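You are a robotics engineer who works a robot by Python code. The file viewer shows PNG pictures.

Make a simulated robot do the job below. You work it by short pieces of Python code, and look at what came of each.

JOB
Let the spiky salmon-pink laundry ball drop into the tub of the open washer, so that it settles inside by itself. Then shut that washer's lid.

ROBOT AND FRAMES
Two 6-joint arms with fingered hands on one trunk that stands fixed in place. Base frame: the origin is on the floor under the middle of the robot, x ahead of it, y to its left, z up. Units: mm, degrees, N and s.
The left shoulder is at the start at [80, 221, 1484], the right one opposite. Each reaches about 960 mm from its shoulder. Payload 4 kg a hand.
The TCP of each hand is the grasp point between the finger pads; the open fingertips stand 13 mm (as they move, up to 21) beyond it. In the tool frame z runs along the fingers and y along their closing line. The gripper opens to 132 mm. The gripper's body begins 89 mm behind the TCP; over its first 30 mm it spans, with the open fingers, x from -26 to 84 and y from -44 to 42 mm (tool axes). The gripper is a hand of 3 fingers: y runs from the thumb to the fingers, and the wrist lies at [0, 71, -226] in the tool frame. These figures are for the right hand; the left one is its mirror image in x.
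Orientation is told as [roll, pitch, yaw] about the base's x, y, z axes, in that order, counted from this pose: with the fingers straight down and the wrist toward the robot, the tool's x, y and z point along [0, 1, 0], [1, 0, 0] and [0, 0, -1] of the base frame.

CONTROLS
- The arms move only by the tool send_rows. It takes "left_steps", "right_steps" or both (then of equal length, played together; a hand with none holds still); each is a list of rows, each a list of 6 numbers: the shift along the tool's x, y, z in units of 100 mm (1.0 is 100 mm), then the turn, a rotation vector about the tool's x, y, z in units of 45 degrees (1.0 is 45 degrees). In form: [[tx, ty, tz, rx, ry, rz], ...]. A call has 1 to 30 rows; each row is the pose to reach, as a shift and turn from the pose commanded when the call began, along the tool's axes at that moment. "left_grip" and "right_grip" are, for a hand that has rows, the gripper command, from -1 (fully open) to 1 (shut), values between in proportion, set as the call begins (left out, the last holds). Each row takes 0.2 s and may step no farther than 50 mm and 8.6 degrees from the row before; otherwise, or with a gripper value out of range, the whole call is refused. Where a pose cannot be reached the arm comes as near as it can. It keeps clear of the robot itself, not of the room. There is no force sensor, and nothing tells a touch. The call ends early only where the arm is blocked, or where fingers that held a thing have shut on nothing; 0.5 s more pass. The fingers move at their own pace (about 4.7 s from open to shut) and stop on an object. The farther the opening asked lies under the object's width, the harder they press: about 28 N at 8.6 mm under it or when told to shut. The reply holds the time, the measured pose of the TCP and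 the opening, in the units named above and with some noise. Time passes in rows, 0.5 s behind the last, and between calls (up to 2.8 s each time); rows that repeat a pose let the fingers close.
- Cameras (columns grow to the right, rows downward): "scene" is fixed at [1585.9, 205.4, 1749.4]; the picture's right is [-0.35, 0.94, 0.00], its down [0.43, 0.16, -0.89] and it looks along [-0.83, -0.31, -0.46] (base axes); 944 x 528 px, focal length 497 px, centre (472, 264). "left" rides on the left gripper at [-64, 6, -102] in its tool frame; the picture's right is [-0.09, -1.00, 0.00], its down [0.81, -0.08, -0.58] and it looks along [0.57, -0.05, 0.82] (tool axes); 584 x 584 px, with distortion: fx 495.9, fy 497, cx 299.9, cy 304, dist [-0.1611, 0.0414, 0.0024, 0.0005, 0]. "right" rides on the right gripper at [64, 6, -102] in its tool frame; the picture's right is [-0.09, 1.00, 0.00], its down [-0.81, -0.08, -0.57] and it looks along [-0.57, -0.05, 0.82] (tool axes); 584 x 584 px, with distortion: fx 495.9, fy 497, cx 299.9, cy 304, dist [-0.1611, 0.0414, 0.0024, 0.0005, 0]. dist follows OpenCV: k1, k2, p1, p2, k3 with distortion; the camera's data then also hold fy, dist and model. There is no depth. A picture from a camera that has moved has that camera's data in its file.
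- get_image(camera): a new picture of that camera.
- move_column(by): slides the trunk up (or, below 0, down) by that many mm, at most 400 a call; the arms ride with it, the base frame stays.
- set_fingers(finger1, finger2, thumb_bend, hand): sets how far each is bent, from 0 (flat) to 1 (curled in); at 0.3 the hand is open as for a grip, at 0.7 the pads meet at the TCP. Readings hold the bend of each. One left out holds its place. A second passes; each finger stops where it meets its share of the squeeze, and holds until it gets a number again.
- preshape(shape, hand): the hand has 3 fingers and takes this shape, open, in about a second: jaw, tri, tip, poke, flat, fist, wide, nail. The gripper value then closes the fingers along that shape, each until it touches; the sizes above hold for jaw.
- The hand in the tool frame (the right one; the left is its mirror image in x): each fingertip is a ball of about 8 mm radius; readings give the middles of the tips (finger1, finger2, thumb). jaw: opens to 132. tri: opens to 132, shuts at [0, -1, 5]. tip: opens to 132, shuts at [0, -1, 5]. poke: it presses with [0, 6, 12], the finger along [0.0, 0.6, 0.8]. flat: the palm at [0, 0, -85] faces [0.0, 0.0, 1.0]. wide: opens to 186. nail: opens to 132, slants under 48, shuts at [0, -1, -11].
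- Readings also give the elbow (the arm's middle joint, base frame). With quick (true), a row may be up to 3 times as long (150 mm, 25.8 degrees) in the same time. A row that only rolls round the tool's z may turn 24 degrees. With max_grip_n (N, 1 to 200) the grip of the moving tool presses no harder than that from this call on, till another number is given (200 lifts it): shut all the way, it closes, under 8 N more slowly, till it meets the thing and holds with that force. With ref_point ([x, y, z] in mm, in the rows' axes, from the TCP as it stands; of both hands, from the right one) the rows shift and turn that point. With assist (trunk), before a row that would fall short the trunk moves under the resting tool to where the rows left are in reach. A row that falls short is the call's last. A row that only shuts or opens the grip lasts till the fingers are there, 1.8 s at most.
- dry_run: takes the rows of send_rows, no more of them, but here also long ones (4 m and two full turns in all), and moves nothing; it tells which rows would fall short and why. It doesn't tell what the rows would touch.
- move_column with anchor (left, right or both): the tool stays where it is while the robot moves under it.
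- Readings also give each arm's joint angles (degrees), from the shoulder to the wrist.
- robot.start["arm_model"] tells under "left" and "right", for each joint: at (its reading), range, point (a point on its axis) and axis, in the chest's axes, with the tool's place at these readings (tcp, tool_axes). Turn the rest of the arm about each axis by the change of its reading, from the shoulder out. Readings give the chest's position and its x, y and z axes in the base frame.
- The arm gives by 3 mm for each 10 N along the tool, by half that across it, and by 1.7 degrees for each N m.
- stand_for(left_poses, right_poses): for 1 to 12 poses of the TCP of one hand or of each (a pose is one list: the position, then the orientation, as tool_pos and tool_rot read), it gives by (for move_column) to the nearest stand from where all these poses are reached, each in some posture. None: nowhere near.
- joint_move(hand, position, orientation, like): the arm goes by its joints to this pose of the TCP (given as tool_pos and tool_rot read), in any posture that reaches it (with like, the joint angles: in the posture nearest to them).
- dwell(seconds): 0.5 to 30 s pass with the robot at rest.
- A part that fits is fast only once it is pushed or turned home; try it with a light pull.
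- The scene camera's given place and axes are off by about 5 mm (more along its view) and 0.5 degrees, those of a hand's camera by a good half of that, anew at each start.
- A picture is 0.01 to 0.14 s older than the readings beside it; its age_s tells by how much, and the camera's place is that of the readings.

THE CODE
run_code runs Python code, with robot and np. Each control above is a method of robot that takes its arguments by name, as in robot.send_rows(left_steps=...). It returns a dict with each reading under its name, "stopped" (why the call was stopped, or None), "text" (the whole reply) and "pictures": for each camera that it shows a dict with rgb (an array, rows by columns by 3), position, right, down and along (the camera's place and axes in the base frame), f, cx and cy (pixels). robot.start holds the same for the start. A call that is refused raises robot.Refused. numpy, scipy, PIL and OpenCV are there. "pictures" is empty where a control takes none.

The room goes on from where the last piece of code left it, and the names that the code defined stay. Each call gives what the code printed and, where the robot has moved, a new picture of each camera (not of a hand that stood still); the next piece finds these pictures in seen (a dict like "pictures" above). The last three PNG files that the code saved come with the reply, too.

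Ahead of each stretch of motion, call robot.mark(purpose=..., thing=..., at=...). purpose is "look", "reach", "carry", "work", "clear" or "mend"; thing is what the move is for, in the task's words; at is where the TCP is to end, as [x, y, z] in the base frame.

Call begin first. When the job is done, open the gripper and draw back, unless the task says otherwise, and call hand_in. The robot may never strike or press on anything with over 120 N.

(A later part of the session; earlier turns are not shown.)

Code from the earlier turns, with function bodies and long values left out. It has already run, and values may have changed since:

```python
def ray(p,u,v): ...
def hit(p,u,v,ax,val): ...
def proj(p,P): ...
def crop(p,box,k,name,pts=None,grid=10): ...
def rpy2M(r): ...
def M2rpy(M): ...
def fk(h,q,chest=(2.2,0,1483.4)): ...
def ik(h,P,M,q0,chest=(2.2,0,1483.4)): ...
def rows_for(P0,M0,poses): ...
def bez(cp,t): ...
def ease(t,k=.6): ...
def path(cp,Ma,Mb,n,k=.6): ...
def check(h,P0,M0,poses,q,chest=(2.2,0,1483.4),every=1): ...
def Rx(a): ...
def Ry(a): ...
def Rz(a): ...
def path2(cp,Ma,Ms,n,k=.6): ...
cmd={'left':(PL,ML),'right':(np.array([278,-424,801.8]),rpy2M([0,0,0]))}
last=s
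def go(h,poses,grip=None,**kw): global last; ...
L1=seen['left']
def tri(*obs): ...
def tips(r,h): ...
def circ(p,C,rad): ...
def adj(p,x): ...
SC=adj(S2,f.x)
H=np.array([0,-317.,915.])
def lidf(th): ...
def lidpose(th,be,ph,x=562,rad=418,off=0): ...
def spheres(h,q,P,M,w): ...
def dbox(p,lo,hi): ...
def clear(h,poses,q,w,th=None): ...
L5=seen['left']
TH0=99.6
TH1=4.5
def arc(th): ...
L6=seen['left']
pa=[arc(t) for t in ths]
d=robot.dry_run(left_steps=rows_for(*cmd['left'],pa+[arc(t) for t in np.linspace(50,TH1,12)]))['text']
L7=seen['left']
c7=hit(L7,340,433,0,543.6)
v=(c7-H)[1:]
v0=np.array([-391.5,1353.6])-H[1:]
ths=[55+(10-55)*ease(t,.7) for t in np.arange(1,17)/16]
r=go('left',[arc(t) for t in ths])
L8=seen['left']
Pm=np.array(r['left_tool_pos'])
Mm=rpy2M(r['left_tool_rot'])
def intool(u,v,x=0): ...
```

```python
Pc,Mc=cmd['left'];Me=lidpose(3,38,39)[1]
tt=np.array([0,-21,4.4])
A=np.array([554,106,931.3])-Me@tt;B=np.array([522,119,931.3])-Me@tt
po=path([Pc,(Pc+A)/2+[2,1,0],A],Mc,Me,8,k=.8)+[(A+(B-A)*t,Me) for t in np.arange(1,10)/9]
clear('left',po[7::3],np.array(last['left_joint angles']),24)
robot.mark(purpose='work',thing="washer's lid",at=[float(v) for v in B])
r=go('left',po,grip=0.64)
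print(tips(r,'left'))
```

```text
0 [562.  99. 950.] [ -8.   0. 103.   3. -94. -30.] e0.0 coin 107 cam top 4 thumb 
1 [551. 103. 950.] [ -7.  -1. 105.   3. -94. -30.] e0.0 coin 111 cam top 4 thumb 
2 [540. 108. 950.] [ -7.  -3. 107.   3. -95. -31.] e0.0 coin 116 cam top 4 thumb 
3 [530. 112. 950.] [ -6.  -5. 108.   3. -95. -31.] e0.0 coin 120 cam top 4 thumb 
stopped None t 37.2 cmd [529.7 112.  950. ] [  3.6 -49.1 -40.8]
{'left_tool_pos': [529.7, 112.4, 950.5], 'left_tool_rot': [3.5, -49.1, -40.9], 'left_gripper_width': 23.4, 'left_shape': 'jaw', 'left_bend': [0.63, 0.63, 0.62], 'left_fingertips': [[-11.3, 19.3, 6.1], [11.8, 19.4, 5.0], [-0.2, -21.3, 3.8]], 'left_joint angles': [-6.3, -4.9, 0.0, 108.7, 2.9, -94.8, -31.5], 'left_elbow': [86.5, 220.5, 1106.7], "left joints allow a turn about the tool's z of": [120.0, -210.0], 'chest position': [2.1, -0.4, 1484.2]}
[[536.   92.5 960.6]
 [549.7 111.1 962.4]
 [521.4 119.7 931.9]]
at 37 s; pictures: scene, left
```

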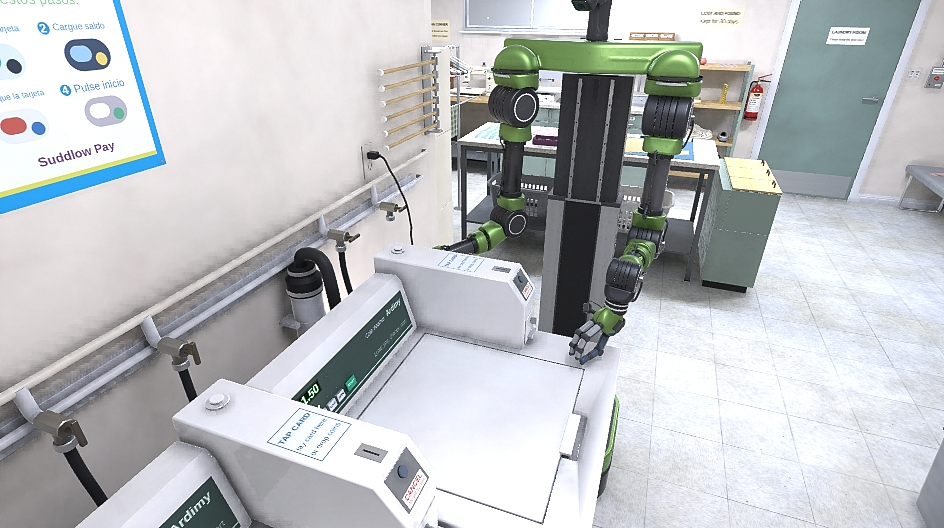

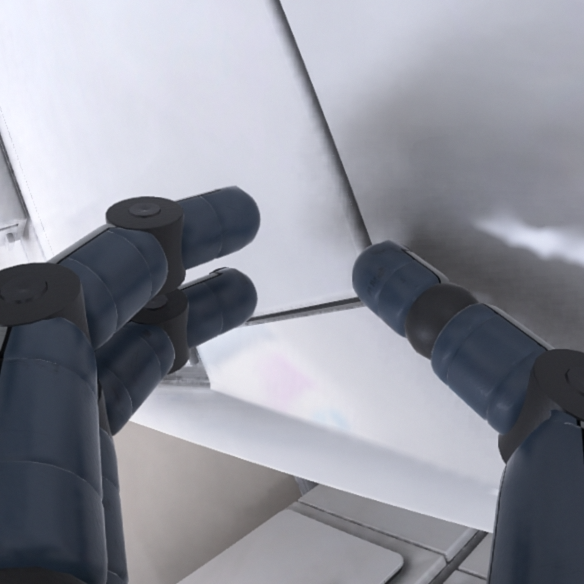

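```python
Pc,Mc=cmd['left'];E=np.array([470,300,1050.]);ME=Rz(30)@lidpose(0,38,18)[1]
po=path([Pc,Pc+[-15,15,90],E+[15,-70,0],E],Mc,ME,14,k=.2)
check('left',Pc,Mc,po,np.array(last['left_joint angles']),every=3)
d=robot.dry_run(left_steps=rows_for(Pc,Mc,po))['text'];print(d)
assert d.startswith('every')
robot.mark(purpose='clear',thing="washer's lid",at=[float(v) for v in E])
r=go('left',po,grip=-1)
F=robot.get_image(camera='scene');print(F['left_gripper_width'])
crop(F['pictures']['scene'],(280,260,660,528),4,'a.png',grid=0)
```

```text
0 [526.9 115.6 965.4] q [ -6.  -6. 112.   3. -95. -30.] e0.0 elb [  80.  221. 1107.] wr [ 417.  185. 1163.] step 16 2.2
3 [ 515.   140.7 1006.5] q [ -3. -10. 121.   4. -96. -26.] e0.0 elb [  51.  222. 1108.] wr [ 384.  205. 1193.] step 17 2.7
6 [ 499.9  185.4 1033.8] q [  4. -16. 128.   7. -92. -26.] e0.0 elb [  17.  216. 1112.] wr [ 347.  241. 1205.] step 19 2.9
9 [ 484.7  238.9 1046.5] q [ 15. -20. 131.  12. -87. -29.] e0.0 elb [ -10.  197. 1118.] wr [ 313.  283. 1203.] step 19 2.8
12 [ 472.9  287.1 1049.9] q [ 25. -23. 130.  17. -82. -34.] e0.0 elb [ -19.  174. 1123.] wr [ 286.  318. 1191.] step 15 2.4
13 [ 470.  300. 1050.] q [ 28. -23. 130.  18. -81. -35.] e0.0 elb [ -19.  167. 1124.] wr [ 279.  327. 1187.] step 13 2.2
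every row is in reach
left fingertips at the last pose, as now bent (base frame): [[480.0, 286.0, 1068.0], [483.0, 310.0, 1068.0], [468.0, 300.0, 1029.0]]
stopped None t 40.4 cmd [ 470.  300. 1050.] [ -0. -72.  -8.]
{'left_tool_pos': [469.9, 299.0, 1050.8], 'left_tool_rot': [0.0, -72.0, -8.0], 'left_gripper_width': 131.1, 'left_shape': 'jaw', 'left_bend': [0.3, 0.3, 0.31], 'left_fingertips': [[-11.6, 73.7, 5.2], [12.3, 74.4, 4.8], [0.0, -75.2, 4.4]], 'left_joint angles': [28.1, -23.2, 0.0, 130.2, 18.5, -80.8, -34.9], 'left_elbow': [-20.1, 167.5, 1125.2], "left joints allow a turn about the tool's z of": [0.0, -140.0], 'chest position': [1.7, 0.6, 1483.8]}
Traceback (most recent call last):
  File "code25", line 9, in <module>
    F=robot.get_image(camera='scene');print(F['left_gripper_width'])
                                            ~^^^^^^^^^^^^^^^^^^^^^^
KeyError: 'left_gripper_width'
at 40 s; pictures: scene, left
```

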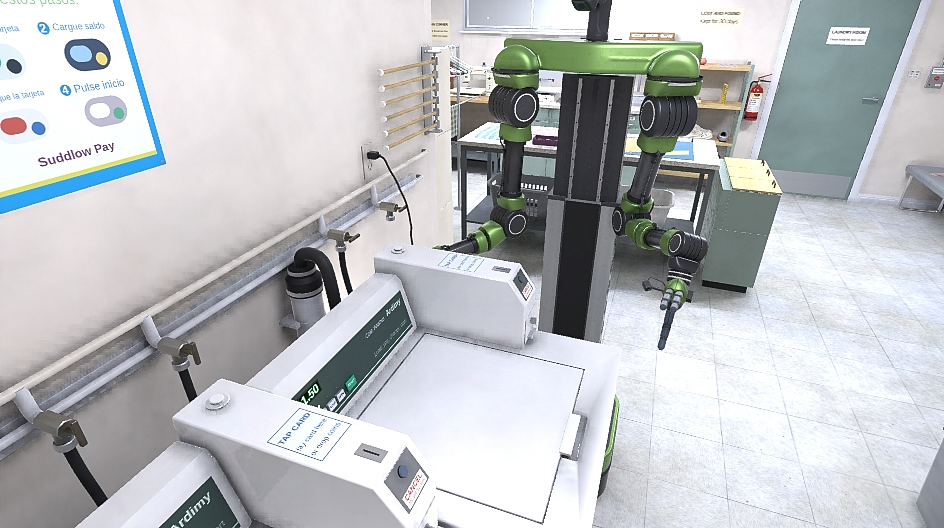

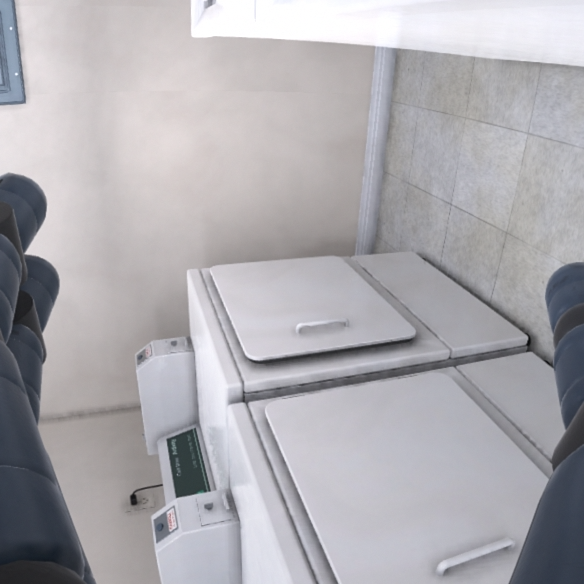

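```python
crop(F['pictures']['scene'],(280,260,660,528),4,'a.png',grid=0)
```

```text
at 40 s; pictures: a.png
```

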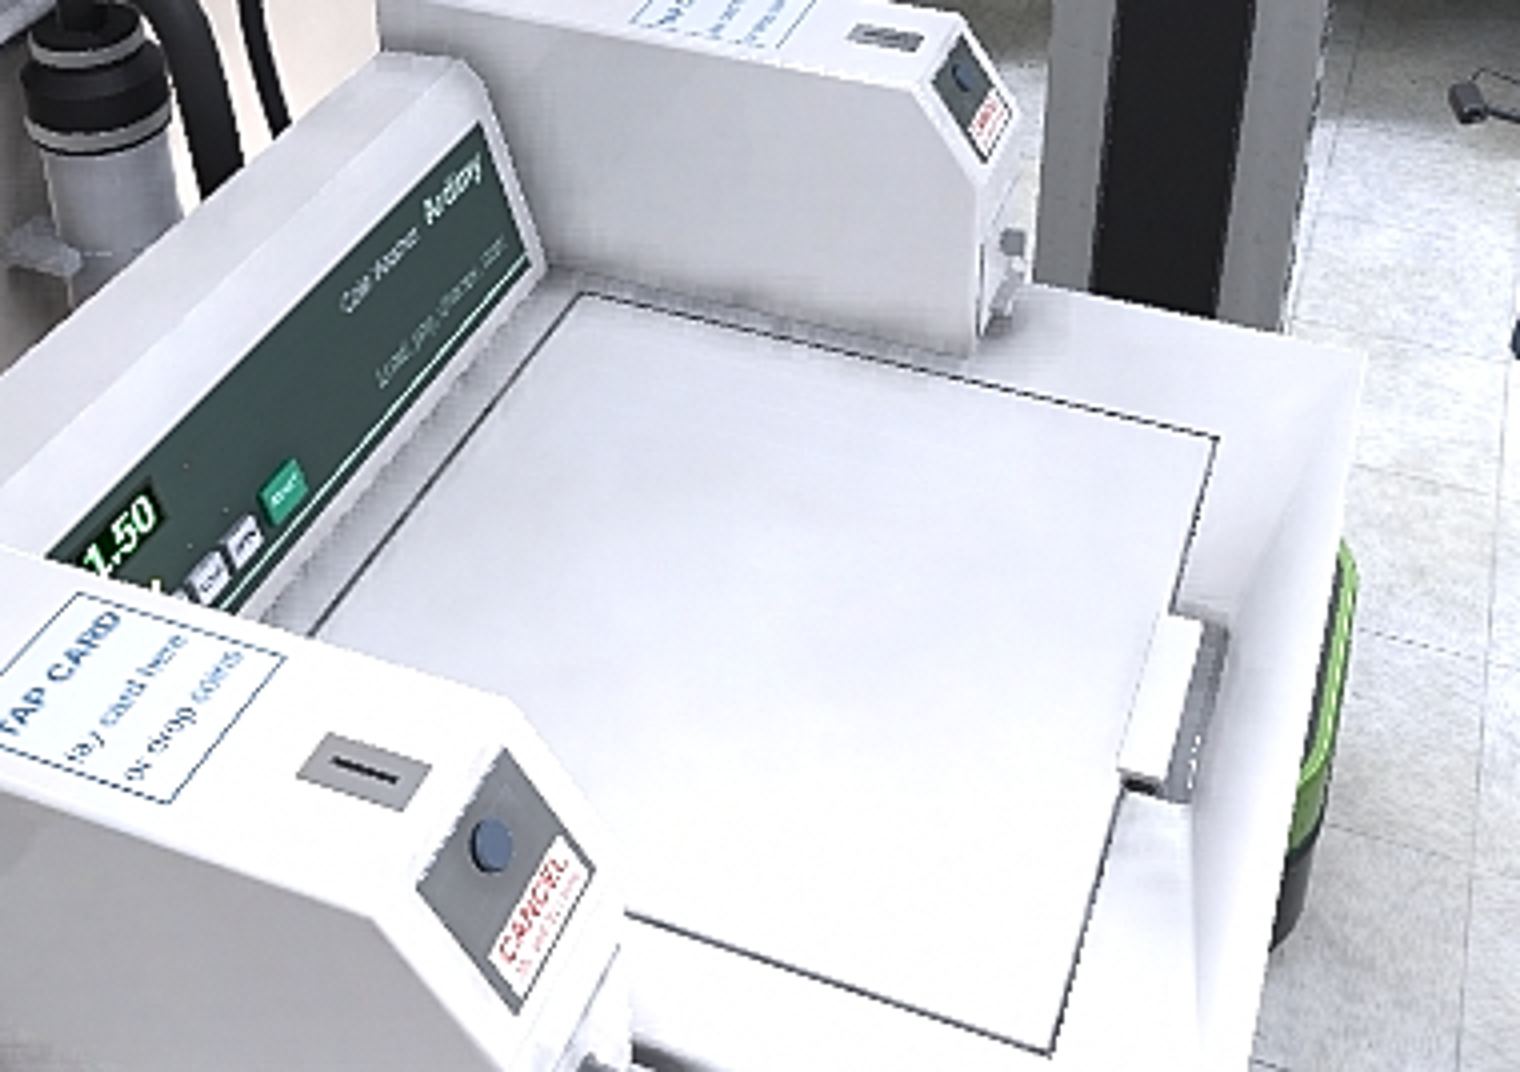

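Request:
hand_in()

```text
Handed in.
```

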